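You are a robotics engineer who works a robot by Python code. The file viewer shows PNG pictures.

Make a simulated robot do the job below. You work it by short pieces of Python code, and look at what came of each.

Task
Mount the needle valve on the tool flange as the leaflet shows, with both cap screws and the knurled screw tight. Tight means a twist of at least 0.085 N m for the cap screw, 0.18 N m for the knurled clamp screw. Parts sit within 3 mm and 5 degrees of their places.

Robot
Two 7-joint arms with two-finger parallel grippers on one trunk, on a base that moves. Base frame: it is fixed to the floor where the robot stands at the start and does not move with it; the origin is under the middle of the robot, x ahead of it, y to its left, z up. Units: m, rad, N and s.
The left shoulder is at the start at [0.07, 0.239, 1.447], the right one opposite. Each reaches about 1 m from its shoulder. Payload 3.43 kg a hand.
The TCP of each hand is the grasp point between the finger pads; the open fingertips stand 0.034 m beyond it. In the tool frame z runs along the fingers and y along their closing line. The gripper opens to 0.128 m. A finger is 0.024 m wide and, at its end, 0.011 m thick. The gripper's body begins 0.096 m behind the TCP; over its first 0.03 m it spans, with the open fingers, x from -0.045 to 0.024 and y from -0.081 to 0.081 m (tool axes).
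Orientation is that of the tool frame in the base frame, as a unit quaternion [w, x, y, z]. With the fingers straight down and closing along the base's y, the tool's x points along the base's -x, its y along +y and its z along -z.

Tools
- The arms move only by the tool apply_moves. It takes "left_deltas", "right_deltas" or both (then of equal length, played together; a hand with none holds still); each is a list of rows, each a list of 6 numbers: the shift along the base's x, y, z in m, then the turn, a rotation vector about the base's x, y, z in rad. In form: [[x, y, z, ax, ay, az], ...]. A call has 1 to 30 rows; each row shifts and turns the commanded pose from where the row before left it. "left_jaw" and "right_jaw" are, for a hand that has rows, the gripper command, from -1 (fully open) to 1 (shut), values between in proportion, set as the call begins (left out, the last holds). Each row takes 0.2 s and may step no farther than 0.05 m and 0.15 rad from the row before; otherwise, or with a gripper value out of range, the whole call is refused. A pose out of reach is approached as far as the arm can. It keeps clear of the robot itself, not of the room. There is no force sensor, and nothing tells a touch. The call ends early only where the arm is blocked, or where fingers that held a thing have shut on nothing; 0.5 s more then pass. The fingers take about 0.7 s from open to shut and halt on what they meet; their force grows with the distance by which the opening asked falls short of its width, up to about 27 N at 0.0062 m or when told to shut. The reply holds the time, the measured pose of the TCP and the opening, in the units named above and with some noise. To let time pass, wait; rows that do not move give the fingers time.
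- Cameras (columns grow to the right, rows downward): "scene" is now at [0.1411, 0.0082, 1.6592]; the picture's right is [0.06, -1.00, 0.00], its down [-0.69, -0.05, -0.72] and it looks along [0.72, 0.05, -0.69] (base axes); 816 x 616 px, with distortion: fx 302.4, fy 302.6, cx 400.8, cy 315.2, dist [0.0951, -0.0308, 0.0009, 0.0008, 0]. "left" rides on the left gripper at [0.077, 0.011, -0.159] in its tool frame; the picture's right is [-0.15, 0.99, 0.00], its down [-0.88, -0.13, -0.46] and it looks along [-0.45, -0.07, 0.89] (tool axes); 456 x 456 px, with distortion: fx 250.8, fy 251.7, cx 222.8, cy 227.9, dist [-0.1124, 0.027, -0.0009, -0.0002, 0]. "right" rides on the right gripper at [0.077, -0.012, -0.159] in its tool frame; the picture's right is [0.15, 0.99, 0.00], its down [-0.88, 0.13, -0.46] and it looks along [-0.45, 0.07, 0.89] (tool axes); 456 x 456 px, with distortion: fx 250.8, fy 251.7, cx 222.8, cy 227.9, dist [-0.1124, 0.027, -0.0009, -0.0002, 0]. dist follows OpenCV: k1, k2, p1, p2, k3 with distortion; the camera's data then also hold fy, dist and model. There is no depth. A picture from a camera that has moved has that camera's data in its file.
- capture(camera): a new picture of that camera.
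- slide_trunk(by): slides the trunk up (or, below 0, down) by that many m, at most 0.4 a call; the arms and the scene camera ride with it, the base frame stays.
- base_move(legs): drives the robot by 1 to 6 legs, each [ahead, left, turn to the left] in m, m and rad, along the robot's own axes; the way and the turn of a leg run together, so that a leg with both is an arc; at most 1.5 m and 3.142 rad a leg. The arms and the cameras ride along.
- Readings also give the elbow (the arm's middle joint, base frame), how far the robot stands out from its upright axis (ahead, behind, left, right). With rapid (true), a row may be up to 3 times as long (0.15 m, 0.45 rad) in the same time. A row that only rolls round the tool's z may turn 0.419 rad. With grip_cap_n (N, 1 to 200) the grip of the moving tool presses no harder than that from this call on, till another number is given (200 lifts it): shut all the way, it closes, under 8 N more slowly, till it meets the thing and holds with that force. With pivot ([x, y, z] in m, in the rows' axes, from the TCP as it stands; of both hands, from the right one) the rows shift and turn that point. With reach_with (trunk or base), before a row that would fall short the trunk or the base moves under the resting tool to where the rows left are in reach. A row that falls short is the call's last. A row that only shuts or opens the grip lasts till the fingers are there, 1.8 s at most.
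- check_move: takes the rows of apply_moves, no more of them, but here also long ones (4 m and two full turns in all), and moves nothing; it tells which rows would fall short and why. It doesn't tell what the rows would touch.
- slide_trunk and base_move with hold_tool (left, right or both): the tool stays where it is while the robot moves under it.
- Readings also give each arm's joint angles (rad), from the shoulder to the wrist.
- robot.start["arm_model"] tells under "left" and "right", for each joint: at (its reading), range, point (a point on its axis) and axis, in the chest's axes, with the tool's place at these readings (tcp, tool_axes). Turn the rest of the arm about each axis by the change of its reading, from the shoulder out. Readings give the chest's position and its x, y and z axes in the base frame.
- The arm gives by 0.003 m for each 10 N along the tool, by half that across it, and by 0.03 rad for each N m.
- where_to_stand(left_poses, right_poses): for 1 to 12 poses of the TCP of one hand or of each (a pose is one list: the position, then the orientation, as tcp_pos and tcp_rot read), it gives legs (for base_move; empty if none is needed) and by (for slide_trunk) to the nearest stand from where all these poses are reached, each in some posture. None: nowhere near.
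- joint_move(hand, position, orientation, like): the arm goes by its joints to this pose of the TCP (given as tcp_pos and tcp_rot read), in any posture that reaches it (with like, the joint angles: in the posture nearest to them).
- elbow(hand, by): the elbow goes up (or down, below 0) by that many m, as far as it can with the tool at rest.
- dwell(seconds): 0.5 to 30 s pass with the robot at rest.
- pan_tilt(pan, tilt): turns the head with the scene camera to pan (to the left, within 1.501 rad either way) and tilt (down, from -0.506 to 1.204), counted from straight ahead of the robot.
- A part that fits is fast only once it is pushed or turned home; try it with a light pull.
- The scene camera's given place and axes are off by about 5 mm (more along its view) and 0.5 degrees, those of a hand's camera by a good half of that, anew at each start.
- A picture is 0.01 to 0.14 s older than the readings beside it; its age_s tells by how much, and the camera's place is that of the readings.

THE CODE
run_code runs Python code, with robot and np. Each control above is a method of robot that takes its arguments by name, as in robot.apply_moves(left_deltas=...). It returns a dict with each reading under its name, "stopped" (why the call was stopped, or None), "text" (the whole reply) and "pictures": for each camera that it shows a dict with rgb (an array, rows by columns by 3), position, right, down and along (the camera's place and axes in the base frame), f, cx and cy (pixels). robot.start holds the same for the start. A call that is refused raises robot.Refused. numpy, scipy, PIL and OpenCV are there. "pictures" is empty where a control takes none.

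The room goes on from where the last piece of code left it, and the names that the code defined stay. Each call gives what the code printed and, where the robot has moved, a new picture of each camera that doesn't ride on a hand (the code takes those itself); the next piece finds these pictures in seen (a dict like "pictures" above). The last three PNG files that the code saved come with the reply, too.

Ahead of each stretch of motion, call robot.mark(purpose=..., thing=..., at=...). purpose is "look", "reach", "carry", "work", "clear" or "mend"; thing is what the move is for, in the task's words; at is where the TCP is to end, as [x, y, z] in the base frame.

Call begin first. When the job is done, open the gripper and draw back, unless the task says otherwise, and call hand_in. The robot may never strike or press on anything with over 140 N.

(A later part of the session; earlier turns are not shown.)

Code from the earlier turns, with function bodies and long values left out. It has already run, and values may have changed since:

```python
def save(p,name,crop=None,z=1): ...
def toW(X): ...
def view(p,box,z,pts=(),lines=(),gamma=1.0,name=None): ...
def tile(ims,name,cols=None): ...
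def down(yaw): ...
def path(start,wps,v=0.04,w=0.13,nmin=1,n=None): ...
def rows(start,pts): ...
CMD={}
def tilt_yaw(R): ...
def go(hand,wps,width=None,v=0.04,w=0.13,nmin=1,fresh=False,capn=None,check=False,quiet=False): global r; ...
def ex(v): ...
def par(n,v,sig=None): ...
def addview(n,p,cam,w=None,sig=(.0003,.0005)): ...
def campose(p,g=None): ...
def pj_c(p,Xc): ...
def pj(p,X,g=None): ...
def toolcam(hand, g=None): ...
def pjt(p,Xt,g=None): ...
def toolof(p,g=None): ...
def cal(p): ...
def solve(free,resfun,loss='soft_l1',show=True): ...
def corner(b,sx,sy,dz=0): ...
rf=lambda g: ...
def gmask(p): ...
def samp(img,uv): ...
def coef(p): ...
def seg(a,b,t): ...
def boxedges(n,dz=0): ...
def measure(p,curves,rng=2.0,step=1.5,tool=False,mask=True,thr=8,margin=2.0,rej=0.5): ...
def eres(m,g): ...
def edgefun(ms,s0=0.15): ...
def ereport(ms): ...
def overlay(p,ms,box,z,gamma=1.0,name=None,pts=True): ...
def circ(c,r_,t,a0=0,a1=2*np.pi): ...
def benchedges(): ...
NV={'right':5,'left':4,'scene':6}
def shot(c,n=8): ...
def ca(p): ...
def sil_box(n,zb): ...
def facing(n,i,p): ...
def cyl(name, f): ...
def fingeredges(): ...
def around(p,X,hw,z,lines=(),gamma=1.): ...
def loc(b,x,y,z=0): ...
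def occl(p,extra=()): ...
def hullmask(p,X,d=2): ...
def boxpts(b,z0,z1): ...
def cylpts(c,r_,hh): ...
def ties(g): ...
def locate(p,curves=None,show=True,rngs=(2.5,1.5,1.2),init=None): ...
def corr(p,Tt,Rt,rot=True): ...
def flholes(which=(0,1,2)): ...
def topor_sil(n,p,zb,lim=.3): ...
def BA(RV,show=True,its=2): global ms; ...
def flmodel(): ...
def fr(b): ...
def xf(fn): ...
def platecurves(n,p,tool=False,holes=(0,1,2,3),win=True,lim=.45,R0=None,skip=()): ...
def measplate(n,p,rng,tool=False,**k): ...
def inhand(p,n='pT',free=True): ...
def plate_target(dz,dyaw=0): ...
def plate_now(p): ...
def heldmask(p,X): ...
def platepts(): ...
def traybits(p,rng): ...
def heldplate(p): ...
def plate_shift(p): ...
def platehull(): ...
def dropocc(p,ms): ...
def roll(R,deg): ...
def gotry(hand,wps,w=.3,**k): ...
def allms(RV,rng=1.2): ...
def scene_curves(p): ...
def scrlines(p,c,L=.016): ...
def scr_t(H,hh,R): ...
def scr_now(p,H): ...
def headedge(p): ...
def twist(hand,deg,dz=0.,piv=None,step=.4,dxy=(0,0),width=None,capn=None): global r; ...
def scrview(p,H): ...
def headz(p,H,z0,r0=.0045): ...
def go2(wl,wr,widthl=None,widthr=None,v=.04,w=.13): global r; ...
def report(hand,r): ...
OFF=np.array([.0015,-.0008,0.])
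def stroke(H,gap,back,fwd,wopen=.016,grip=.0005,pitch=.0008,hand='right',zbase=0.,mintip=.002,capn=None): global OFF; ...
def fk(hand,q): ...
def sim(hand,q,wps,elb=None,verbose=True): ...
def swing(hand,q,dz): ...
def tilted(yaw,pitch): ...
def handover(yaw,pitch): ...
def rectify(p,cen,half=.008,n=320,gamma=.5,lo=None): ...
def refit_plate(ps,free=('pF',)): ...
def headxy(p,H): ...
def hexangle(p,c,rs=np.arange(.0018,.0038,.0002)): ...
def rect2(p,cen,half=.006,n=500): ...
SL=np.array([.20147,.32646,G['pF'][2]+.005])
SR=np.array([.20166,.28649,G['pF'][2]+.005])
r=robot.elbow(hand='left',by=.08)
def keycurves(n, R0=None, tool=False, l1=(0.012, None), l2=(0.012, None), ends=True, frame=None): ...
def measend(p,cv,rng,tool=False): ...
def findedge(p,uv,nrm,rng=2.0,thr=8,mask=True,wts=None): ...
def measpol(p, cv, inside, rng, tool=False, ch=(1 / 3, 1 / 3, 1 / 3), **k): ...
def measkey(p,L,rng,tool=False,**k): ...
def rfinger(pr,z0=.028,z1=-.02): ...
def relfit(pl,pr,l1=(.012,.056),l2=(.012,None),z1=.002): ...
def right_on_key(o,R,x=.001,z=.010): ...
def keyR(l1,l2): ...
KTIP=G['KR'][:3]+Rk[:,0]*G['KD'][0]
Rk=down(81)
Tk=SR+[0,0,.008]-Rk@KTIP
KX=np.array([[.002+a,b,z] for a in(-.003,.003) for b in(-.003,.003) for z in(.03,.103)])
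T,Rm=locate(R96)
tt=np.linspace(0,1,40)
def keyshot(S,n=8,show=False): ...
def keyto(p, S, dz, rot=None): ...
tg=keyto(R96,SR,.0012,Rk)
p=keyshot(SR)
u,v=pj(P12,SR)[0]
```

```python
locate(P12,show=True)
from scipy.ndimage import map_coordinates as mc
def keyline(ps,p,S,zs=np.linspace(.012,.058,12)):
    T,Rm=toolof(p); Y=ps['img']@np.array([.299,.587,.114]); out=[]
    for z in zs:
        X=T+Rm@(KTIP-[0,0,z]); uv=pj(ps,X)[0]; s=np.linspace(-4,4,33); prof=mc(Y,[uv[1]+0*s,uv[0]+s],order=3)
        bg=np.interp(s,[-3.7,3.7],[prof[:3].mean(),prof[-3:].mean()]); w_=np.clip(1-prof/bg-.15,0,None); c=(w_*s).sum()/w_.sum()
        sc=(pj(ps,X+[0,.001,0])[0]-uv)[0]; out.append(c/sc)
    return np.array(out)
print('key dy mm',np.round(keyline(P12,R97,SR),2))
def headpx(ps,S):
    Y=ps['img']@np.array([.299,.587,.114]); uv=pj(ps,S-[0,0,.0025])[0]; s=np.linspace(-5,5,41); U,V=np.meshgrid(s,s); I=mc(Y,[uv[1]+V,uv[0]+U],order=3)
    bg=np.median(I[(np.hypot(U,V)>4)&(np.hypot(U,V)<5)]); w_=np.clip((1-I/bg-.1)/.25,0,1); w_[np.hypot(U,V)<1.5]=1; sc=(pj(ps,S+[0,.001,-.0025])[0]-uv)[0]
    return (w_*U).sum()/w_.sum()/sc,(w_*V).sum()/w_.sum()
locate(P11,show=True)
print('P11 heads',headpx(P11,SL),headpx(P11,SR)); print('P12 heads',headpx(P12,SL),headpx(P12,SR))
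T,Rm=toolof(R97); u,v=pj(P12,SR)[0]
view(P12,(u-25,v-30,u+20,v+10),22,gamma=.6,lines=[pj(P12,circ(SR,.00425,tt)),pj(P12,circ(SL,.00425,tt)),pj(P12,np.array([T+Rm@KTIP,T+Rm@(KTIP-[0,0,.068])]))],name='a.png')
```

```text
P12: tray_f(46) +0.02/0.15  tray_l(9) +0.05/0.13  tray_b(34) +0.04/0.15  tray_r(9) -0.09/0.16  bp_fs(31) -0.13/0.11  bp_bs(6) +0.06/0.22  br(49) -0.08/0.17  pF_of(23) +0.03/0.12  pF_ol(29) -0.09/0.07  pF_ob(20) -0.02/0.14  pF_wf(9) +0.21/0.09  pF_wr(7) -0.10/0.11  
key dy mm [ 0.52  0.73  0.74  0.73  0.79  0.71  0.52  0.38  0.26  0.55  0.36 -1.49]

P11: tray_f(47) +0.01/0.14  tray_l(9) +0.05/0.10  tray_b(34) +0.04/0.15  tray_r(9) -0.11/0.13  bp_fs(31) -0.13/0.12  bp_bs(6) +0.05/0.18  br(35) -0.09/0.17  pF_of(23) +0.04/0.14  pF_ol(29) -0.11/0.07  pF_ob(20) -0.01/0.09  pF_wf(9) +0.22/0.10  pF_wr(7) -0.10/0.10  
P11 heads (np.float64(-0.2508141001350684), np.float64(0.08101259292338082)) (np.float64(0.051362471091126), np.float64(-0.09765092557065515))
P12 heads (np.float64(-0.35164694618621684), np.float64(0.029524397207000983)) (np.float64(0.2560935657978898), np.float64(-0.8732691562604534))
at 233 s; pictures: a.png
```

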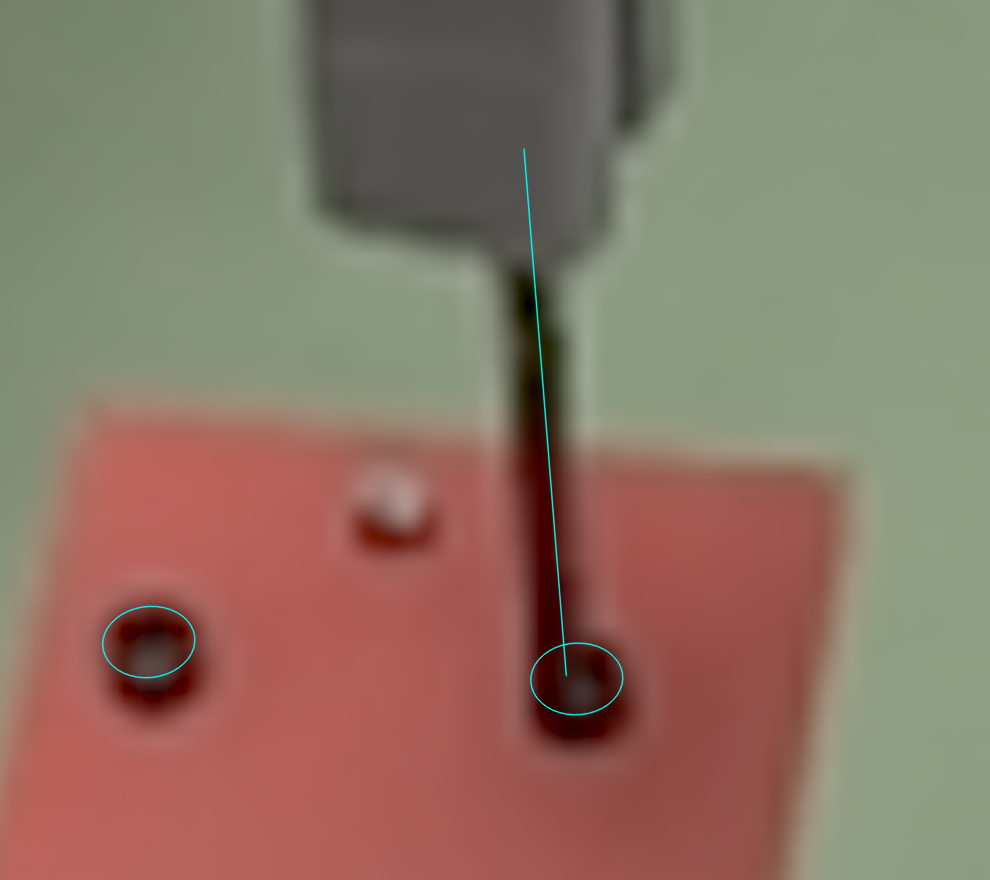

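```python
LASTP=[P12]
def keyshot2(S,n=8):
    p=keyshot(S,n); ps=shot('scene',10); locate(ps,show=False,init=LASTP[0]); LASTP[0]=ps; p['ps']=ps
    k=keyline(ps,p,S); dy=np.median(k[:10]); p['dys']=dy; p['d2']=p['d']+[0,.7*dy*1e-3,0]
    print('>>> scene dy',np.round(k,2),'=> tip-S',np.round(p['d2']*1e3,2)); return p
def keyview(p,S,name='b.png'):
    ps=p['ps']; u,v=pj(ps,S)[0]
    tile([view(p,(200,145,260,205),12,gamma=.6,lines=[pj(p,circ(S,.00425,tt))],pts=pjt(p,KTIP)),view(ps,(u-20,v-30,u+20,v+10),18,gamma=.6)],name)
go('right',[(CMD['right'][0]+[.00075,-.00105,-.0005],None)],v=.004)
p=keyshot2(SR); keyview(p,SR)
```

```text
right t=233.9 stop=None T=[0.2024 0.2881 1.0835] err_mm=[ 2.64  0.51 -0.51] rot_mrad=[10.2  5.2 -2.2] w=0.0044 q=[1.822, 0.091, -1.738, 1.716, 1.799, -1.389, 0.171] elb=[ 0.17 -0.05  1.37]
shot R98
R98 tcp [ 201.62  287.23 1083.16] tip [ 201.43  287.41 1049.16] +- [0.09 0.19 0.22] tilt [-0.31  0.3 ] yaw 81.21 vs cmd [ 1.89 -0.32 -0.82]
>>> tip-S [-0.93 -0.73  0.93] w 0.0044
shot P13
>>> scene dy [ 0.83  0.88  0.95  1.08  0.96  0.92  0.74  0.65  0.43  0.83  0.49 -1.78] => tip-S [-0.93 -0.13  0.93]
at 234 s; pictures: scene, b.png
```

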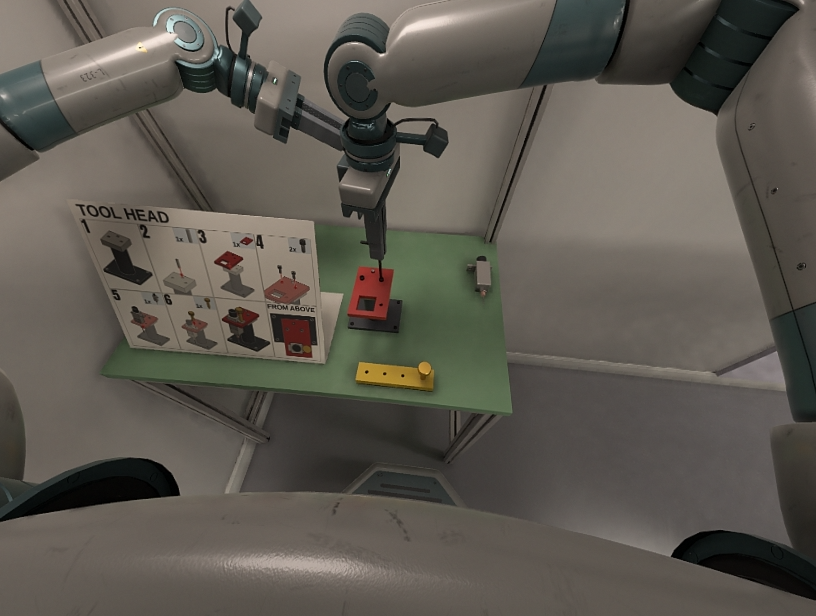

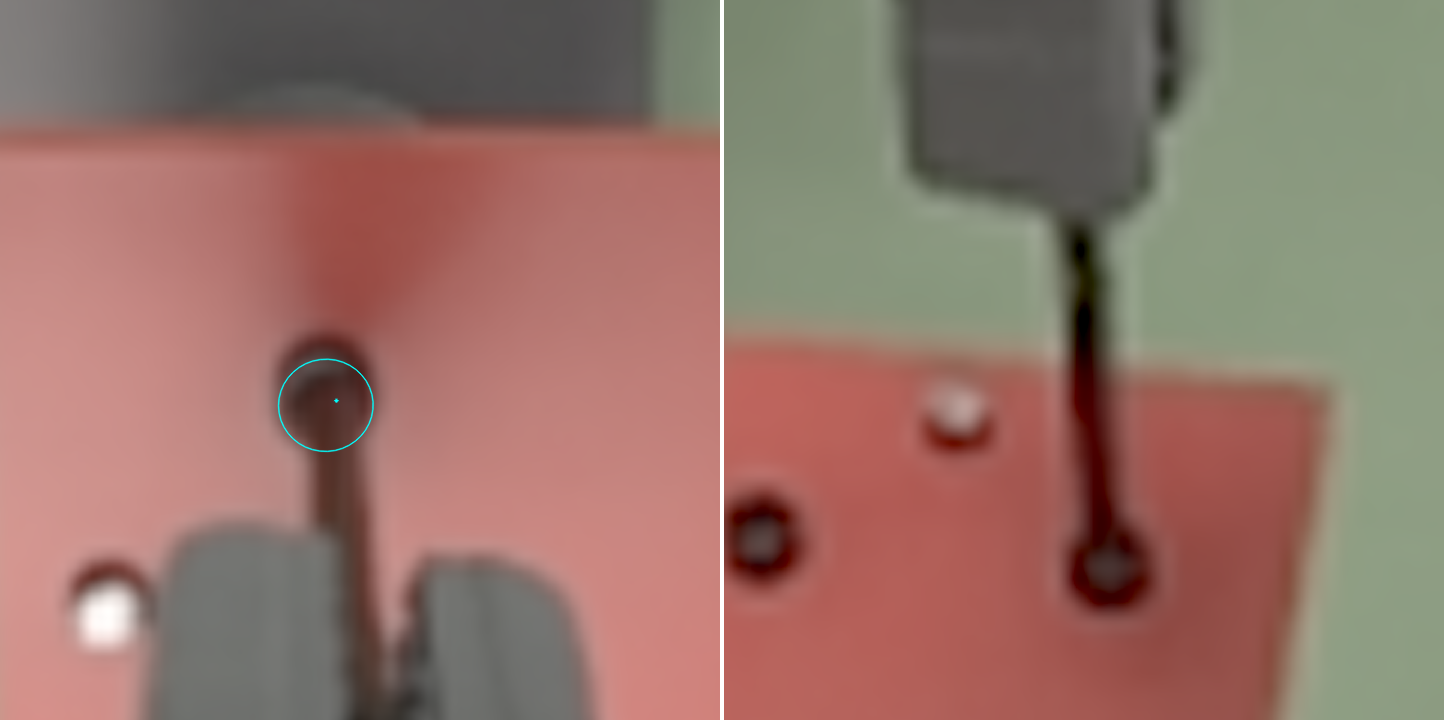

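```python
go('right',[(CMD['right'][0]+[.0009,.0001,-.0004],None)],v=.004)
p=keyshot2(SR); keyview(p,SR)
```

```text
right t=234.2 stop=None T=[0.2024 0.2881 1.0835] err_mm=[ 1.76  0.42 -0.12] rot_mrad=[10.1  4.6 -2.4] w=0.0044 q=[1.822, 0.091, -1.74, 1.716, 1.799, -1.389, 0.171] elb=[ 0.17 -0.05  1.37]
shot R99
R99 tcp [ 201.98  286.98 1082.66] tip [ 201.84  287.16 1048.67] +- [0.09 0.17 0.21] tilt [-0.24  0.3 ] yaw 81.2 vs cmd [ 1.35 -0.67 -0.92]
>>> tip-S [-0.44 -0.98  0.44] w 0.0044
shot P14
>>> scene dy [ 0.58  0.48  0.61  0.64  0.69  0.84  0.75  0.7   0.43  0.5  -0.02 -1.52] => tip-S [-0.44 -0.54  0.44]
at 234 s; pictures: scene, b.png
```

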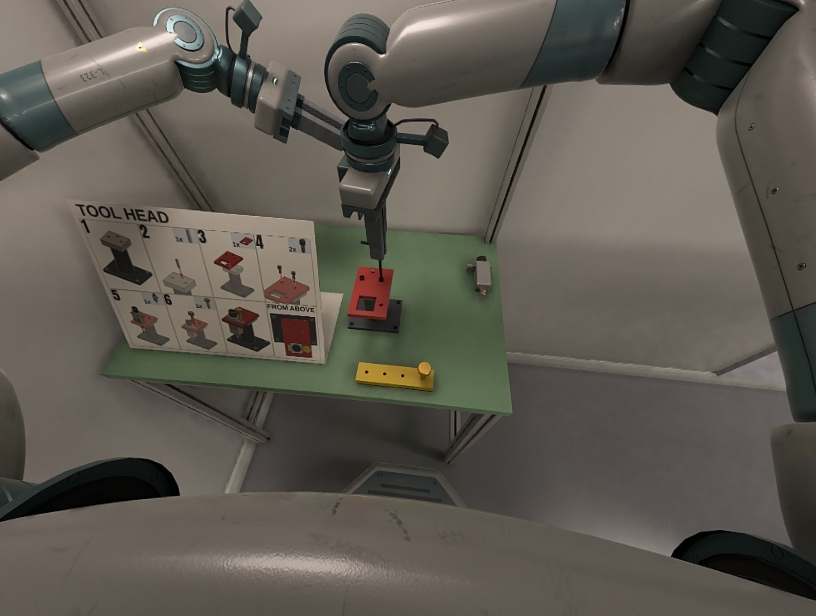

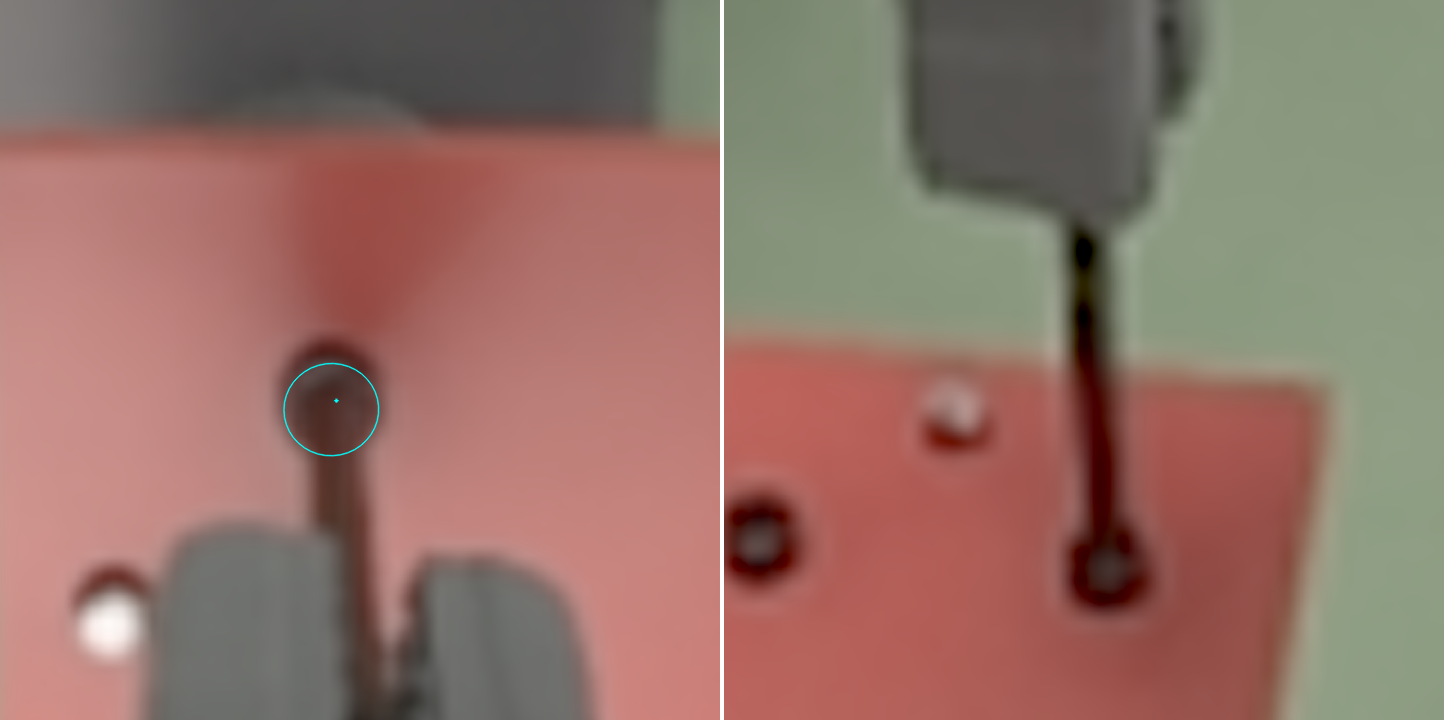

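```python
robot.mark(purpose='work',thing='right cap screw, with the hex key',at=list(toW(SR+[0,0,.099])))
c=CMD['right'][0]
go('right',[(c+[.0004,.0003,-.0003],None),(c+[.0004,.0003,-.0024],None)],v=.0012)
p=keyshot2(SR); keyview(p,SR)
```

```text
right t=235.1 stop=None T=[0.2025 0.2896 1.0844] err_mm=[1.51 1.63 3.22] rot_mrad=[ 3.1  4.5 -3.6] w=0.0044 q=[1.822, 0.084, -1.742, 1.705, 1.799, -1.395, 0.169] elb=[ 0.17 -0.05  1.37]
shot R100
R100 tcp [ 202.45  288.05 1082.46] tip [ 202.31  287.94 1048.46] +- [0.09 0.18 0.22] tilt [-0.24 -0.18] yaw 81.17 vs cmd [1.42 0.09 1.28]
>>> tip-S [ 0.03 -0.77  0.25] w 0.0044
shot P15
>>> scene dy [ 0.71  0.76  0.81  0.84  0.68  0.62  0.47  0.62  0.59  0.73  0.19 -2.12] => tip-S [ 0.03 -0.29  0.25]
at 235 s; pictures: scene, b.png
```

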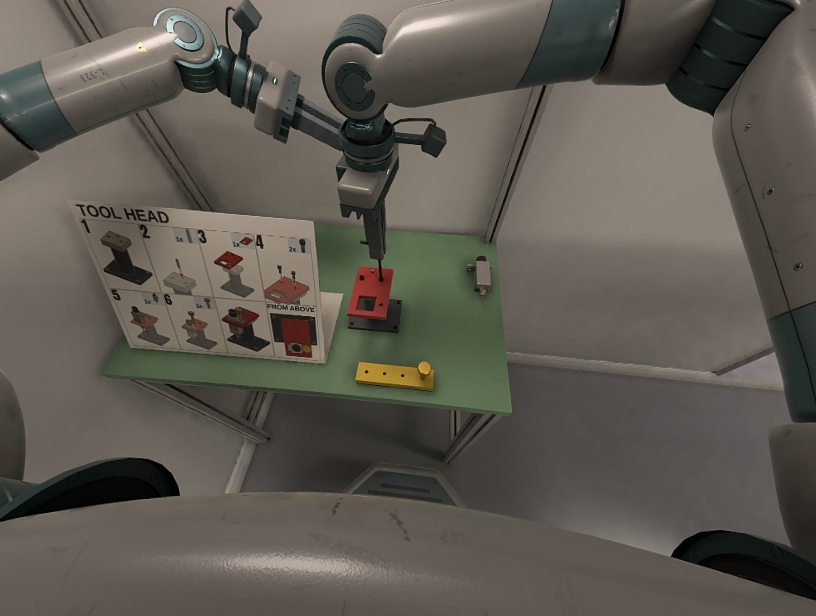

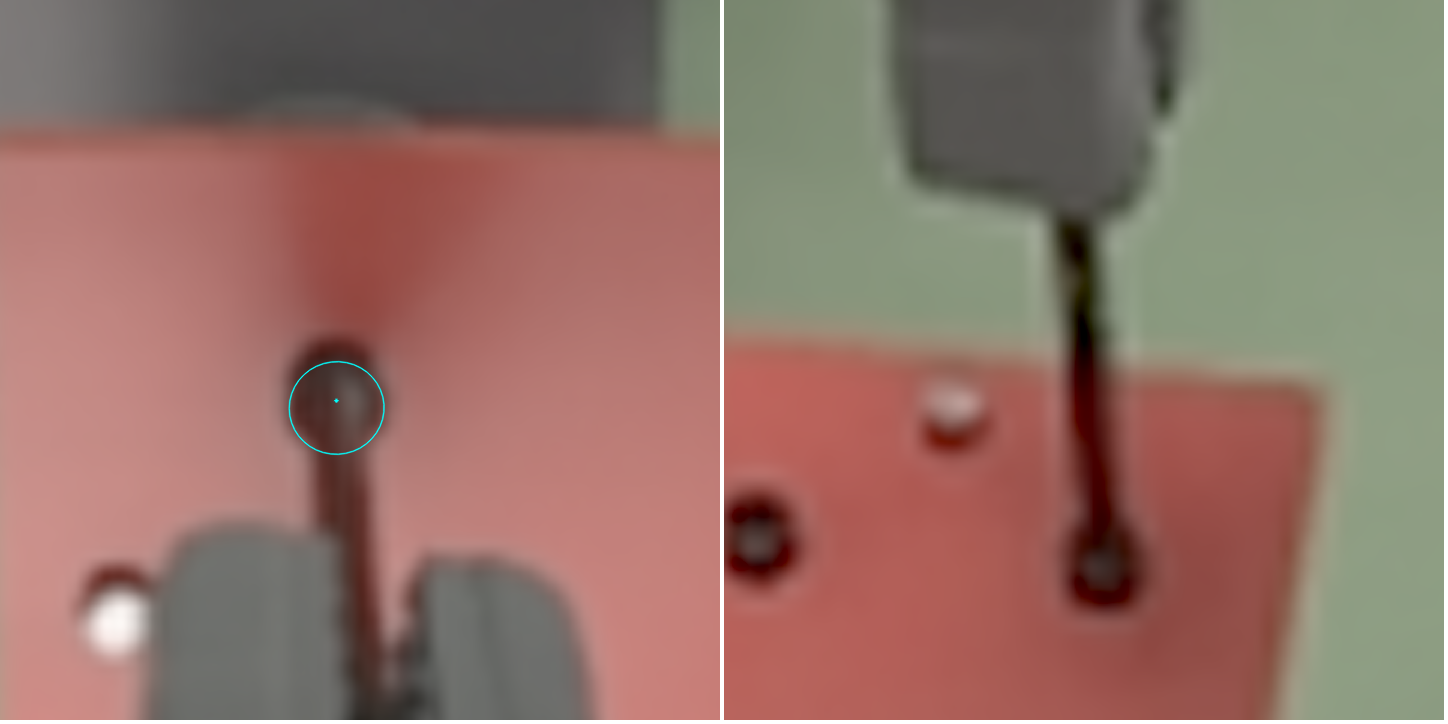

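```python
def yawlag(p):
    T,Rm=toolof(p); return ((tilt_yaw(Rm)[1]-tilt_yaw(p['cmd'][1])[1])+180)%360-180
KT2=KTIP+[-.0005,0,0]
for i in range(5):
    twist('right',-12,piv=KT2,step=.12)
    p=keyshot2(SR,6); print('lag',round(yawlag(p),2))
    if p['d'][2]<-.0006 or r['right_gripper_width']>.0048: break
keyview(p,SR)
```

```text
right t=236.2 stop=None T=[0.2028 0.2891 1.0798] err_mm=[ 1.5   1.23 -1.42] rot_mrad=[-2.5  5.8  2.5] w=0.0044 q=[1.838, 0.077, -1.766, 1.705, 1.815, -1.374, 0.37] elb=[ 0.17 -0.04  1.38]
shot R101
R101 tcp [ 202.87  288.29 1079.81] tip [ 202.72  288.07 1045.81] +- [0.09 0.19 0.22] tilt [-0.25 -0.37] yaw 69.65 vs cmd [ 1.53  0.43 -1.38]
>>> tip-S [ 0.03 -0.75 -2.4 ] w 0.0044
shot P16
>>> scene dy [0.54 0.5  0.66 0.63 0.9  0.68 0.51 0.44 0.55 0.59 0.97 0.54] => tip-S [ 0.03 -0.35 -2.4 ]
lag 0.37
at 236 s; pictures: scene, b.png
```

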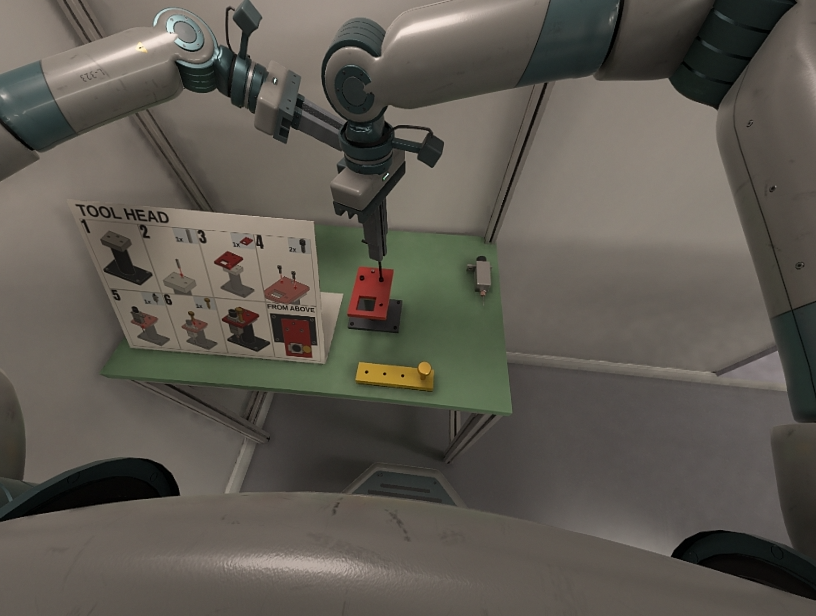

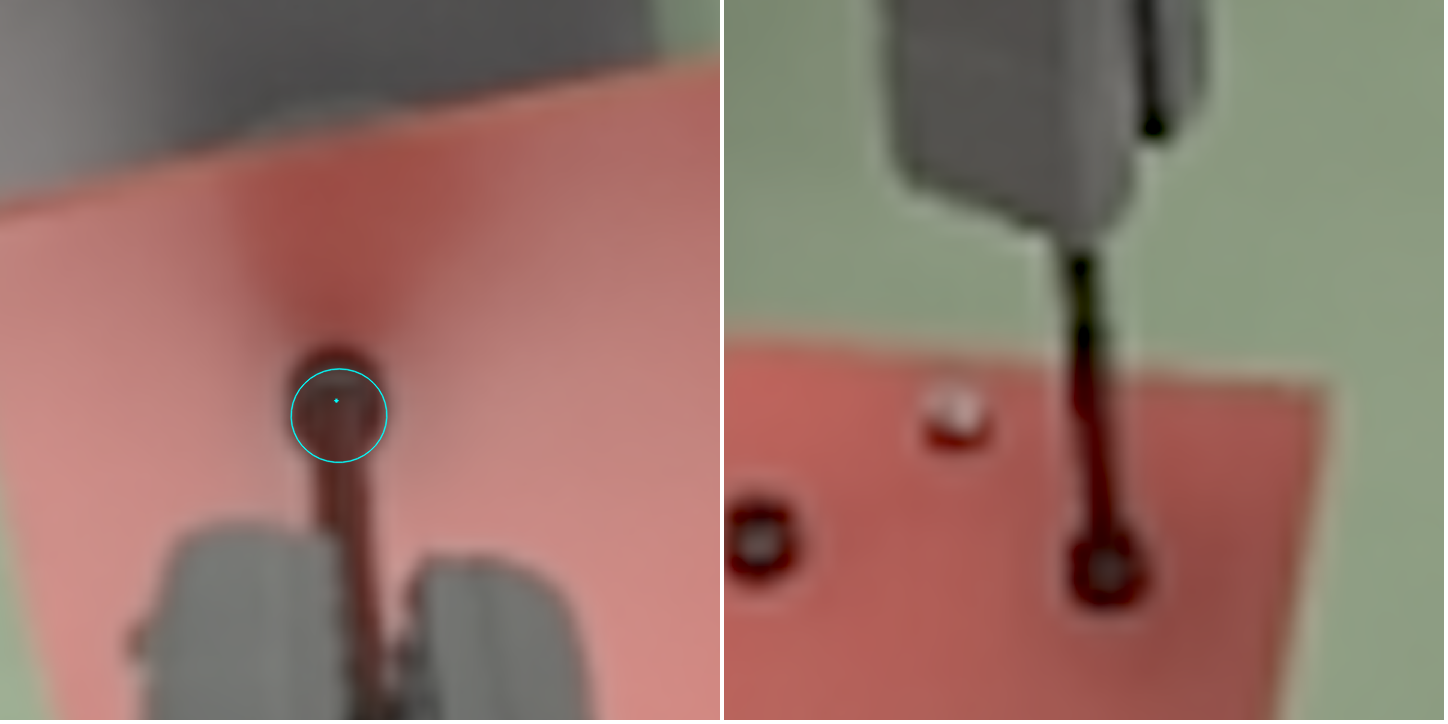

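```python
shot('left',6)
def fgap(p,ref):
    # shift of each finger against a reference picture, px
    out=[]
    for (x0,y0,x1,y1) in ((192,225,212,272),(262,228,290,275)):
        o=[]
        for q in (ref,p):
            pass
    return out
LOG=[]
def kstep(S,deg,dz=0.):
    twist('right',deg,piv=KT2,step=.12,dz=dz)
    p=keyshot(S,8); L=shot('left',4); p['L']=L
    LOG.append((round(tilt_yaw(p['cmd'][1])[1],1),round(yawlag(p),2),r['right_gripper_width'],np.round(p['d']*1e3,2))); print('LOG',LOG[-1]); return p
p=kstep(SR,-6,-.001)
save(L22,'a.png',z=2); save(p['L'],'b.png',z=2); save(p,'c.png',z=2)
```

```text
shot L22
right t=237.2 stop=None T=[0.2023 0.2885 1.0809] err_mm=[0.84 0.73 0.72] rot_mrad=[1.2 3.  3.5] w=0.0045 q=[1.841, 0.077, -1.772, 1.705, 1.815, -1.367, 0.475] elb=[ 0.17 -0.04  1.38]
shot R102
R102 tcp [ 203.04  287.96 1080.03] tip [ 203.    287.82 1046.03] +- [0.09 0.18 0.21] tilt [-0.06 -0.25] yaw 63.51 vs cmd [ 1.55  0.17 -0.15]
>>> tip-S [ 0.35 -0.77 -2.18] w 0.0045
shot L23
LOG (np.float64(63.3), np.float64(0.23), 0.0045, array([ 0.35, -0.77, -2.18]))
at 237 s; pictures: scene, a.png, b.png, c.png
```

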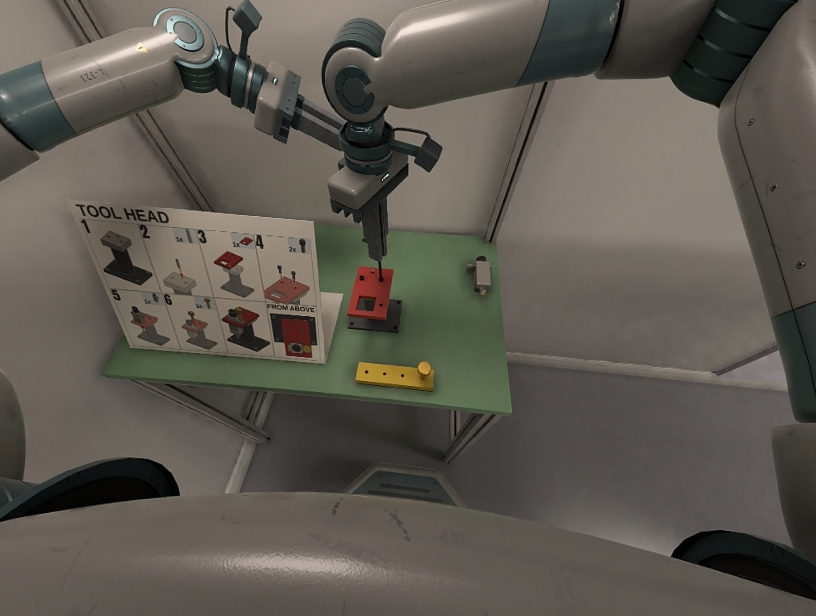

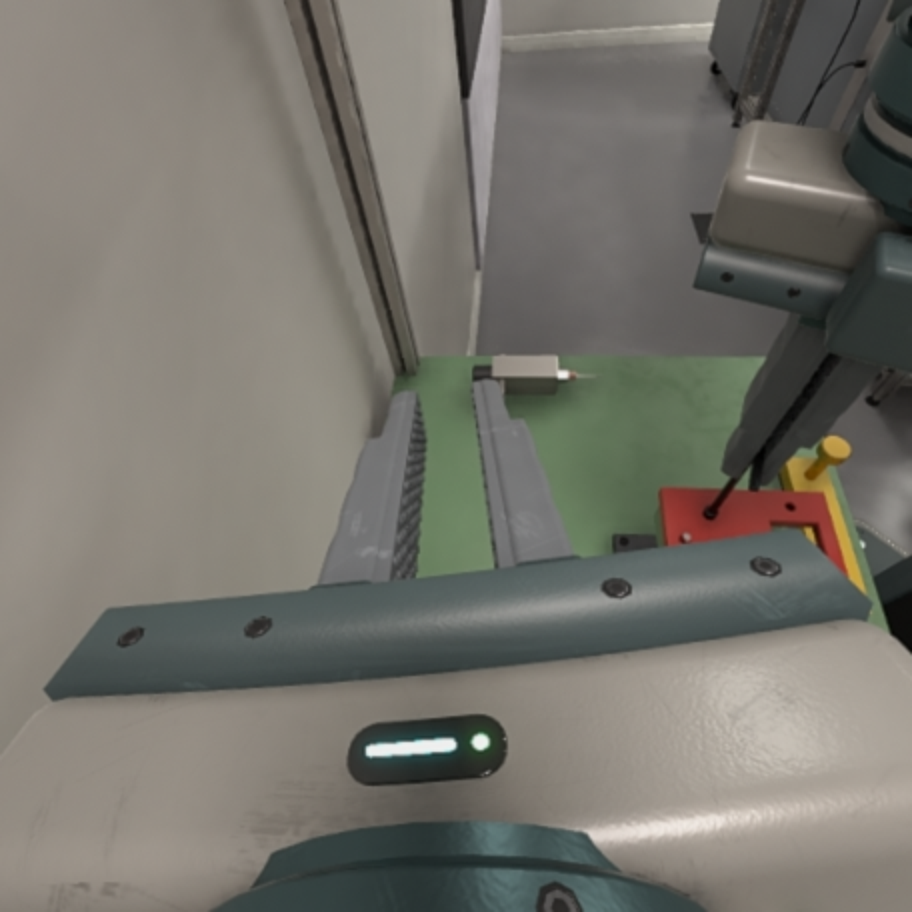

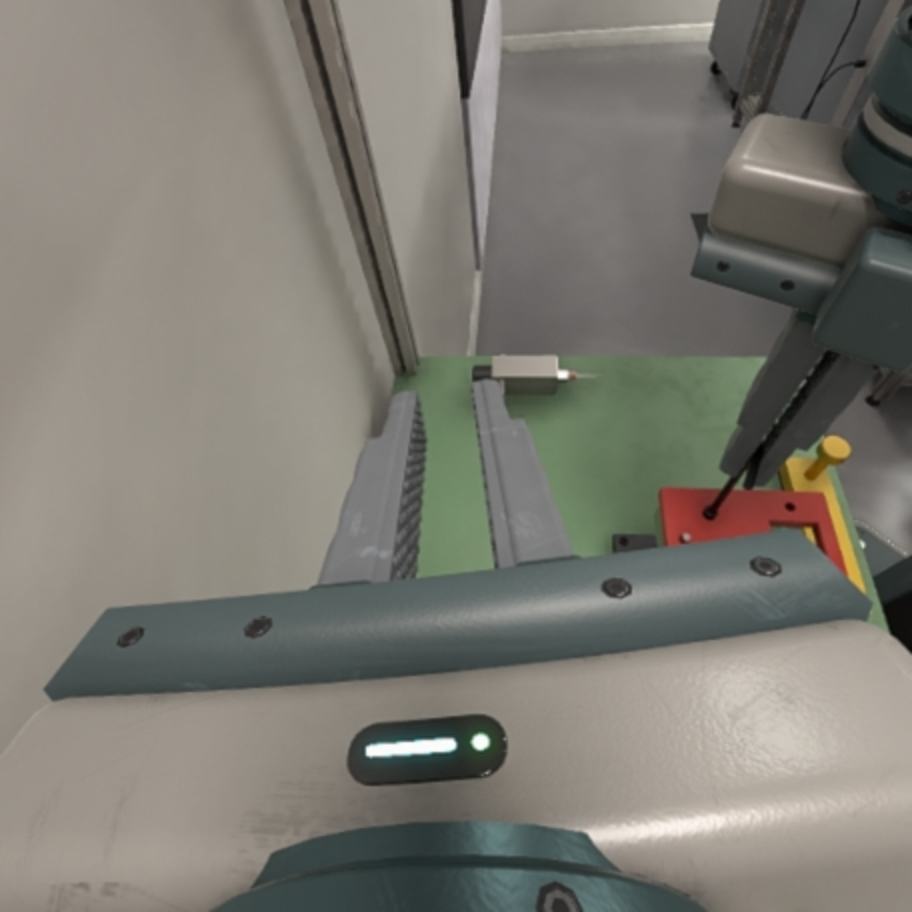

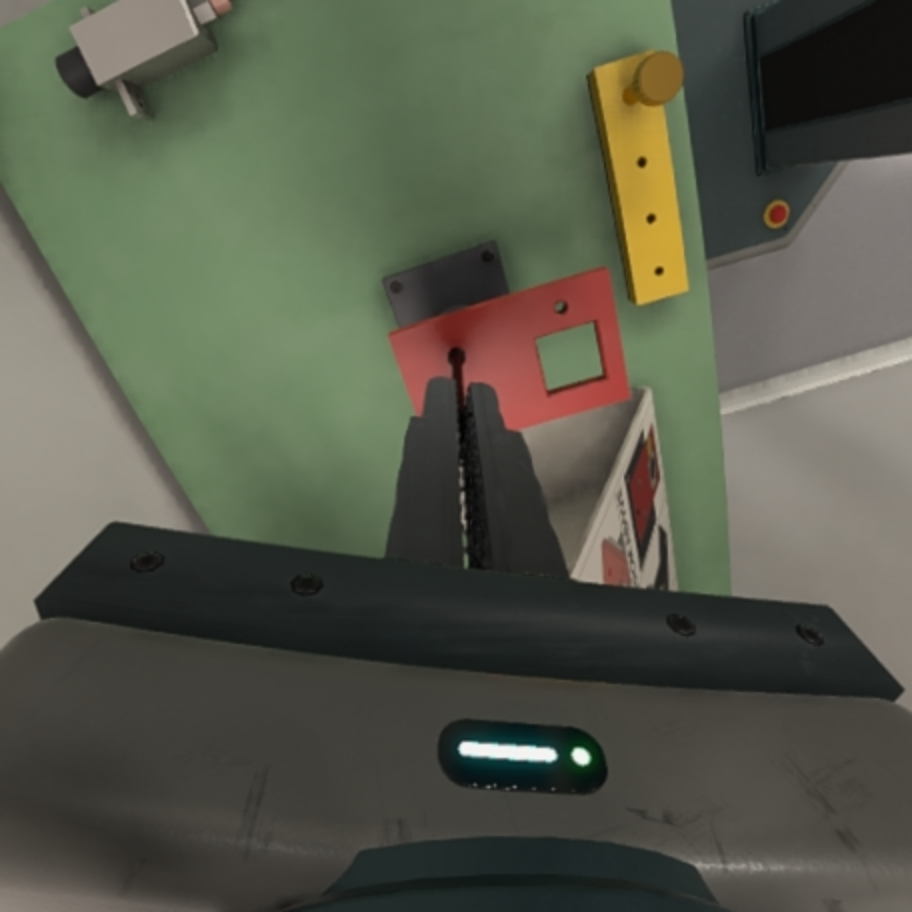

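```python
for i in range(4):
    p=kstep(SR,-6)
    if r['right_gripper_width']>=.0048: break
save(p['L'],'b.png',crop=(300,150,456,306),z=6); save(p,'c.png',z=2)
```

```text
right t=238.1 stop=None T=[0.2029 0.2889 1.0804] err_mm=[1.23 1.16 0.17] rot_mrad=[-1.8  1.8  8.6] w=0.0045 q=[1.847, 0.075, -1.777, 1.703, 1.819, -1.363, 0.569] elb=[ 0.17 -0.04  1.38]
shot R103
R103 tcp [ 203.23  288.02 1080.01] tip [ 203.2   287.82 1046.01] +- [0.09 0.18 0.21] tilt [-0.04 -0.33] yaw 58.06 vs cmd [ 1.6   0.3  -0.17]
>>> tip-S [ 0.4  -0.76 -2.2 ] w 0.0045
shot L24
LOG (np.float64(57.3), np.float64(0.78), 0.0045, array([ 0.4 , -0.76, -2.2 ]))
right t=239.1 stop=None T=[0.203  0.2885 1.0802] err_mm=[ 1.28  0.89 -0.03] rot_mrad=[ 0.9 -5.   9.4] w=0.0045 q=[1.852, 0.075, -1.784, 1.71, 1.817, -1.354, 0.679] elb=[ 0.17 -0.04  1.38]
shot R104
R104 tcp [ 203.19  287.73 1080.13] tip [ 203.32  287.58 1046.13] +- [0.09 0.18 0.21] tilt [ 0.21 -0.25] yaw 51.88 vs cmd [ 1.44  0.11 -0.06]
>>> tip-S [ 0.64 -0.79 -2.09] w 0.0045
shot L25
LOG (np.float64(51.3), np.float64(0.61), 0.0045, array([ 0.64, -0.79, -2.09]))
right t=239.9 stop=None T=[0.2024 0.2881 1.081 ] err_mm=[0.58 0.63 0.82] rot_mrad=[-2.  -6.  15.4] w=0.0048 q=[1.862, 0.072, -1.798, 1.709, 1.826, -1.342, 0.775] elb=[ 0.17 -0.04  1.39]
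shot R105
R105 tcp [ 202.83  287.77 1080.4 ] tip [ 203.12  287.59 1046.4 ] +- [0.11 0.19 0.23] tilt [ 0.48 -0.3 ] yaw 46.39 vs cmd [0.96 0.26 0.21]
>>> tip-S [ 0.62 -0.71 -1.83] w 0.0048
shot L26
LOG (np.float64(45.3), np.float64(1.11), 0.0048, array([ 0.62, -0.71, -1.83]))
at 240 s; pictures: scene, b.png, c.png
```

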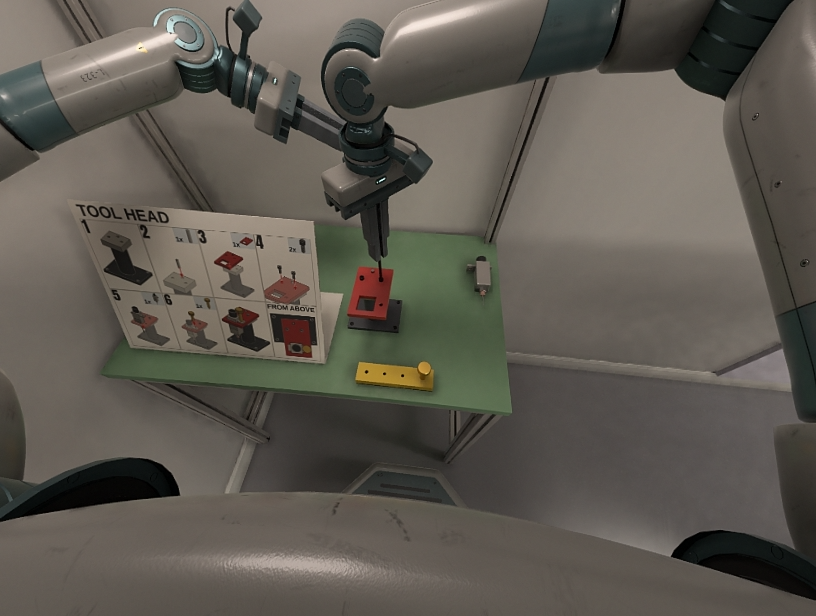

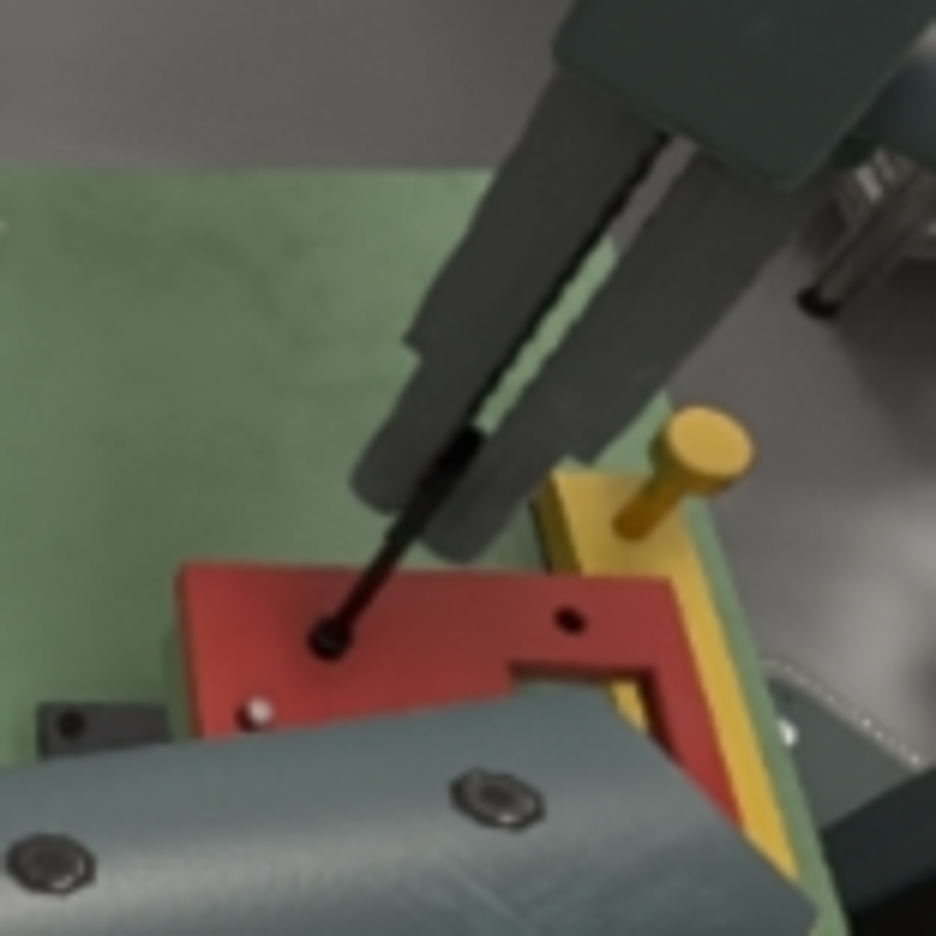

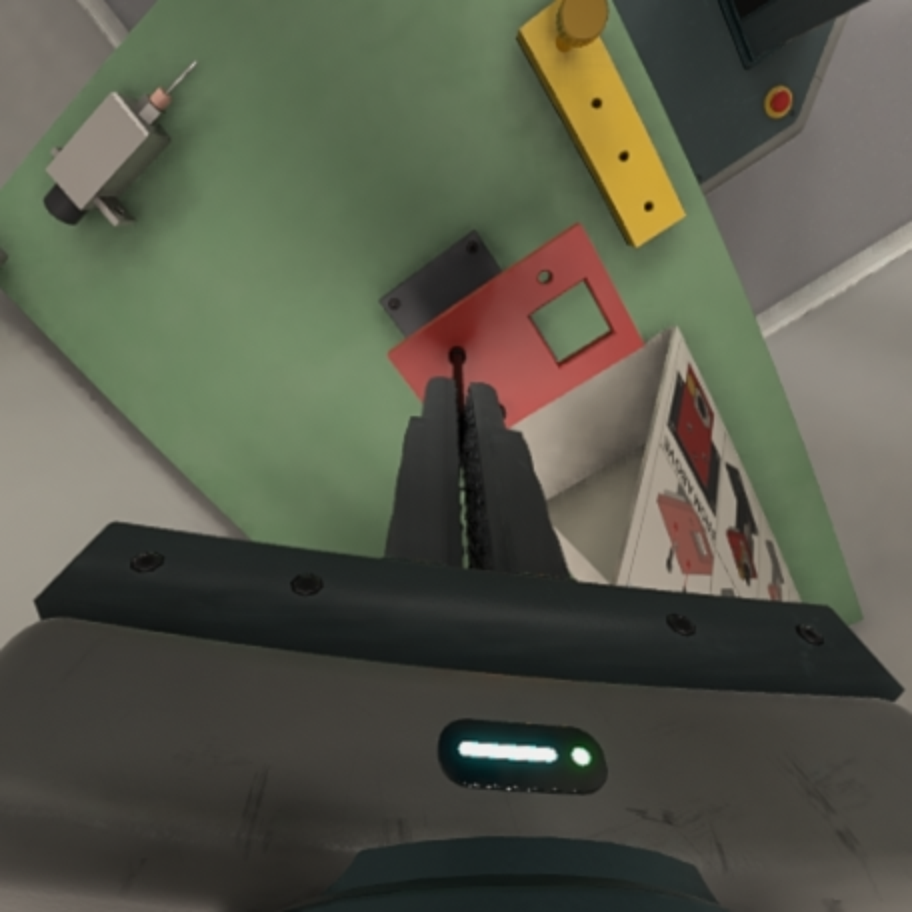

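```python
for i in list(range(44,90))+list(range(96,106)):
    q=globals()['R%d'%i]
    if 'ms' in q and q.get('cmd'): print(i,round(tilt_yaw(q['cmd'][1])[1]),round(yawlag(q),2),end=' | ')
print()
# finger edges in the hand picture
def fedges(q):
    Y=q['img']@np.array([0,1.,0]); out=[]
    for (a,b) in (((202.5,218),(194.5,270)),((263,222),(281,278))):
        t=np.linspace(0,1,40)[:,None]; uv=np.array(a)*(1-t)+np.array(b)*t; e,ok=findedge(q,uv,np.tile([1.,0],(40,1)),2.5,8,False); out.append(np.median((e-uv)[ok,0]))
    return np.round(out,2),round(out[1]-out[0],2)
for i in range(98,106): print(i,fedges(globals()['R%d'%i]))
```

```text
44 -108 -0.14 | 45 -108 0.1 | 46 -78 0.18 | 47 -108 0.04 | 48 -108 0.17 | 49 -78 0.29 | 50 -108 0.15 | 51 -108 0.24 | 52 -78 0.28 | 53 -108 -0.0 | 54 -108 0.22 | 55 -78 0.47 | 56 -108 0.06 | 57 -108 0.21 | 58 -78 0.22 | 59 -78 0.03 | 60 90 0.1 | 61 90 0.14 | 62 90 0.18 | 63 90 0.18 | 64 -123 -0.02 | 65 -110 -0.28 | 66 -110 -0.09 | 67 -110 -0.12 | 68 -75 -0.08 | 69 -75 -0.13 | 70 -107 -0.32 | 71 -107 0.08 | 72 -79 -0.13 | 73 -107 -0.33 | 74 -107 -0.03 | 75 -79 0.15 | 76 -107 -0.41 | 77 -107 0.11 | 78 -79 0.02 | 79 -107 -0.44 | 80 -107 -0.16 | 81 -79 0.02 | 82 -107 -0.16 | 83 -107 -0.04 | 84 -79 0.07 | 85 -107 -0.36 | 86 -107 -0.11 | 87 -79 0.4 | 88 -79 -0.24 | 89 -40 -0.19 | 96 81 -0.28 | 97 81 -0.06 | 98 81 -0.07 | 99 81 -0.08 | 100 81 -0.11 | 101 69 0.37 | 102 63 0.23 | 103 57 0.78 | 104 51 0.61 | 105 45 1.11 | 
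98 (array([-0.55,  0.02]), np.float64(0.57))
99 (array([-0.58,  0.01]), np.float64(0.6))
100 (array([-0.62,  0.02]), np.float64(0.64))
101 (array([-0.65, -0.1 ]), np.float64(0.55))
102 (array([-0.64,  0.03]), np.float64(0.67))
103 (array([-0.67,  0.06]), np.float64(0.73))
104 (array([-0.9,  0.1]), np.float64(1.0))
105 (array([-1.04,  0.24]), np.float64(1.28))
at 240 s; pictures: none, as the robot has not moved
```

```python
twist('right',3.5,piv=KT2,step=.12,dz=.0012)
p=keyshot(SR,6); print('lag',yawlag(p),fedges(p))
Rk=down(85); Tk=SL+[0,0,.003]-Rk@KT2
robot.mark(purpose='carry',thing='hex key to the left cap screw',at=list(toW(Tk)))
OFF=np.array([.0016,0,-.0009])
c=CMD['right']
Rc_=R99['cmd'][1]@toolof(R99)[1].T@Rk
go('right',[(c[0]+[0,0,.008],None)],v=.005)
go('right',[(Tk-OFF+[0,0,.005],Rc_),(Tk-OFF,Rc_)],v=.012)
p=keyshot2(SL); keyview(p,SL)
```

```text
right t=240.7 stop=None T=[0.2026 0.2876 1.0812] err_mm=[ 0.79  0.01 -0.14] rot_mrad=[ 2.3  0.5 -2.1] w=0.0047 q=[1.859, 0.077, -1.791, 1.712, 1.826, -1.344, 0.731] elb=[ 0.17 -0.04  1.39]
shot R106
R106 tcp [ 202.83  287.71 1080.06] tip [ 202.91  287.64 1046.06] +- [0.11 0.19 0.22] tilt [ 0.14 -0.13] yaw 48.46 vs cmd [ 1.03  0.14 -1.33]
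>>> tip-S [ 0.06 -0.51 -2.16] w 0.0047
lag -0.3194809398515872 (array([-0.8 ,  0.06]), np.float64(0.86))
right t=241.6 stop=None T=[0.2031 0.2883 1.0812] err_mm=[ 1.29  0.75 -8.17] rot_mrad=[-0.5  4.   1.3] w=0.0047 q=[1.861, 0.077, -1.789, 1.714, 1.829, -1.347, 0.728] elb=[ 0.16 -0.04  1.39]
right t=243.3 stop=None T=[0.2018 0.329  1.0854] err_mm=[ 1.75  0.97 -0.76] rot_mrad=[ 7.4  3.9 -4.4] w=0.0046 q=[1.815, -0.009, -1.724, 1.616, 1.801, -1.41, 0.112] elb=[ 0.17 -0.    1.37]
shot R107
R107 tcp [ 201.41  328.3  1084.81] tip [ 201.48  328.18 1050.81] +- [0.09 0.14 0.18] tilt [ 0.12 -0.2 ] yaw 84.81 vs cmd [ 1.38  0.32 -1.31]
>>> tip-S [-0.05 -0.54  2.6 ] w 0.0046
shot P17
>>> scene dy [ 0.3   1.01  0.67  0.12  0.37  0.4   0.38  0.49  0.41  0.61  0.57 -1.25] => tip-S [-0.05 -0.25  2.6 ]
at 243 s; pictures: scene, b.png
```

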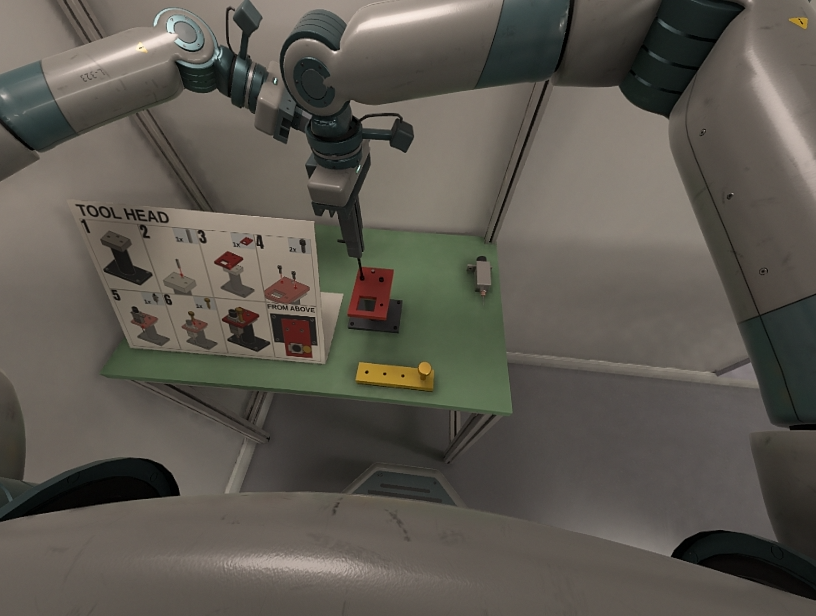

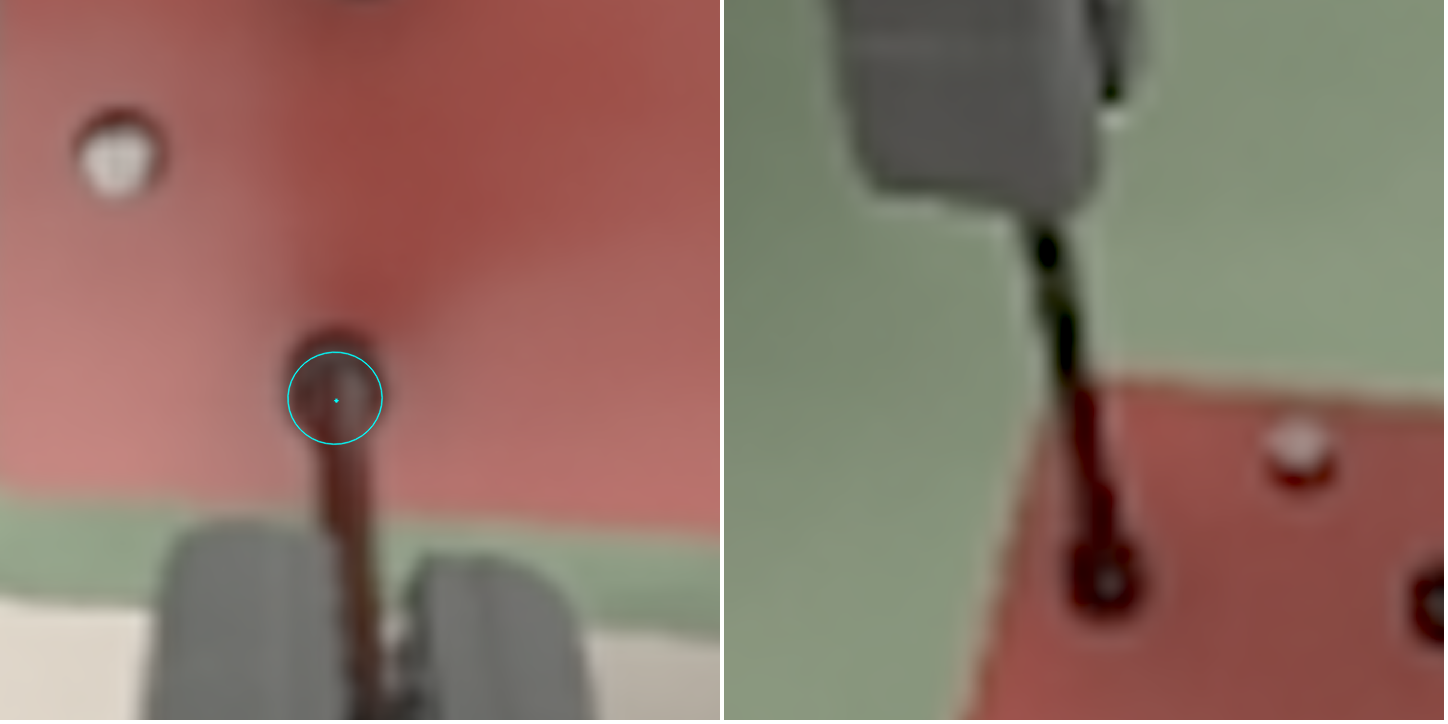

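```python
shot('left',8)
def keymodel(p):
    T,Rm=toolof(p); return np.array([T+Rm@KT2,T+Rm@(KT2-[0,0,.0921]),T+Rm@(KT2-[.0331,0,.0921])])
ims=[]
for q in (R99,R100,R107):
    ps=q['ps']; u,v=pj(ps,keymodel(q)[1])[0]
    ims.append(view(ps,(u-25,v-12,u+15,v+48),13,gamma=.6,lines=[pj(ps,keymodel(q))]))
tile(ims,'a.png')
tile([view(q,(205,160,255,290),8,gamma=.5) for q in (R96,R100,R107)],'b.png')
print(NV); save(globals()['L%d'%NV['left']],'c.png',z=2); print(fedges(R107))
```

```text
shot L27
{'right': 107, 'left': 27, 'scene': 17}
(array([-0.68,  0.23]), np.float64(0.91))
at 243 s; pictures: a.png, b.png, c.png
```

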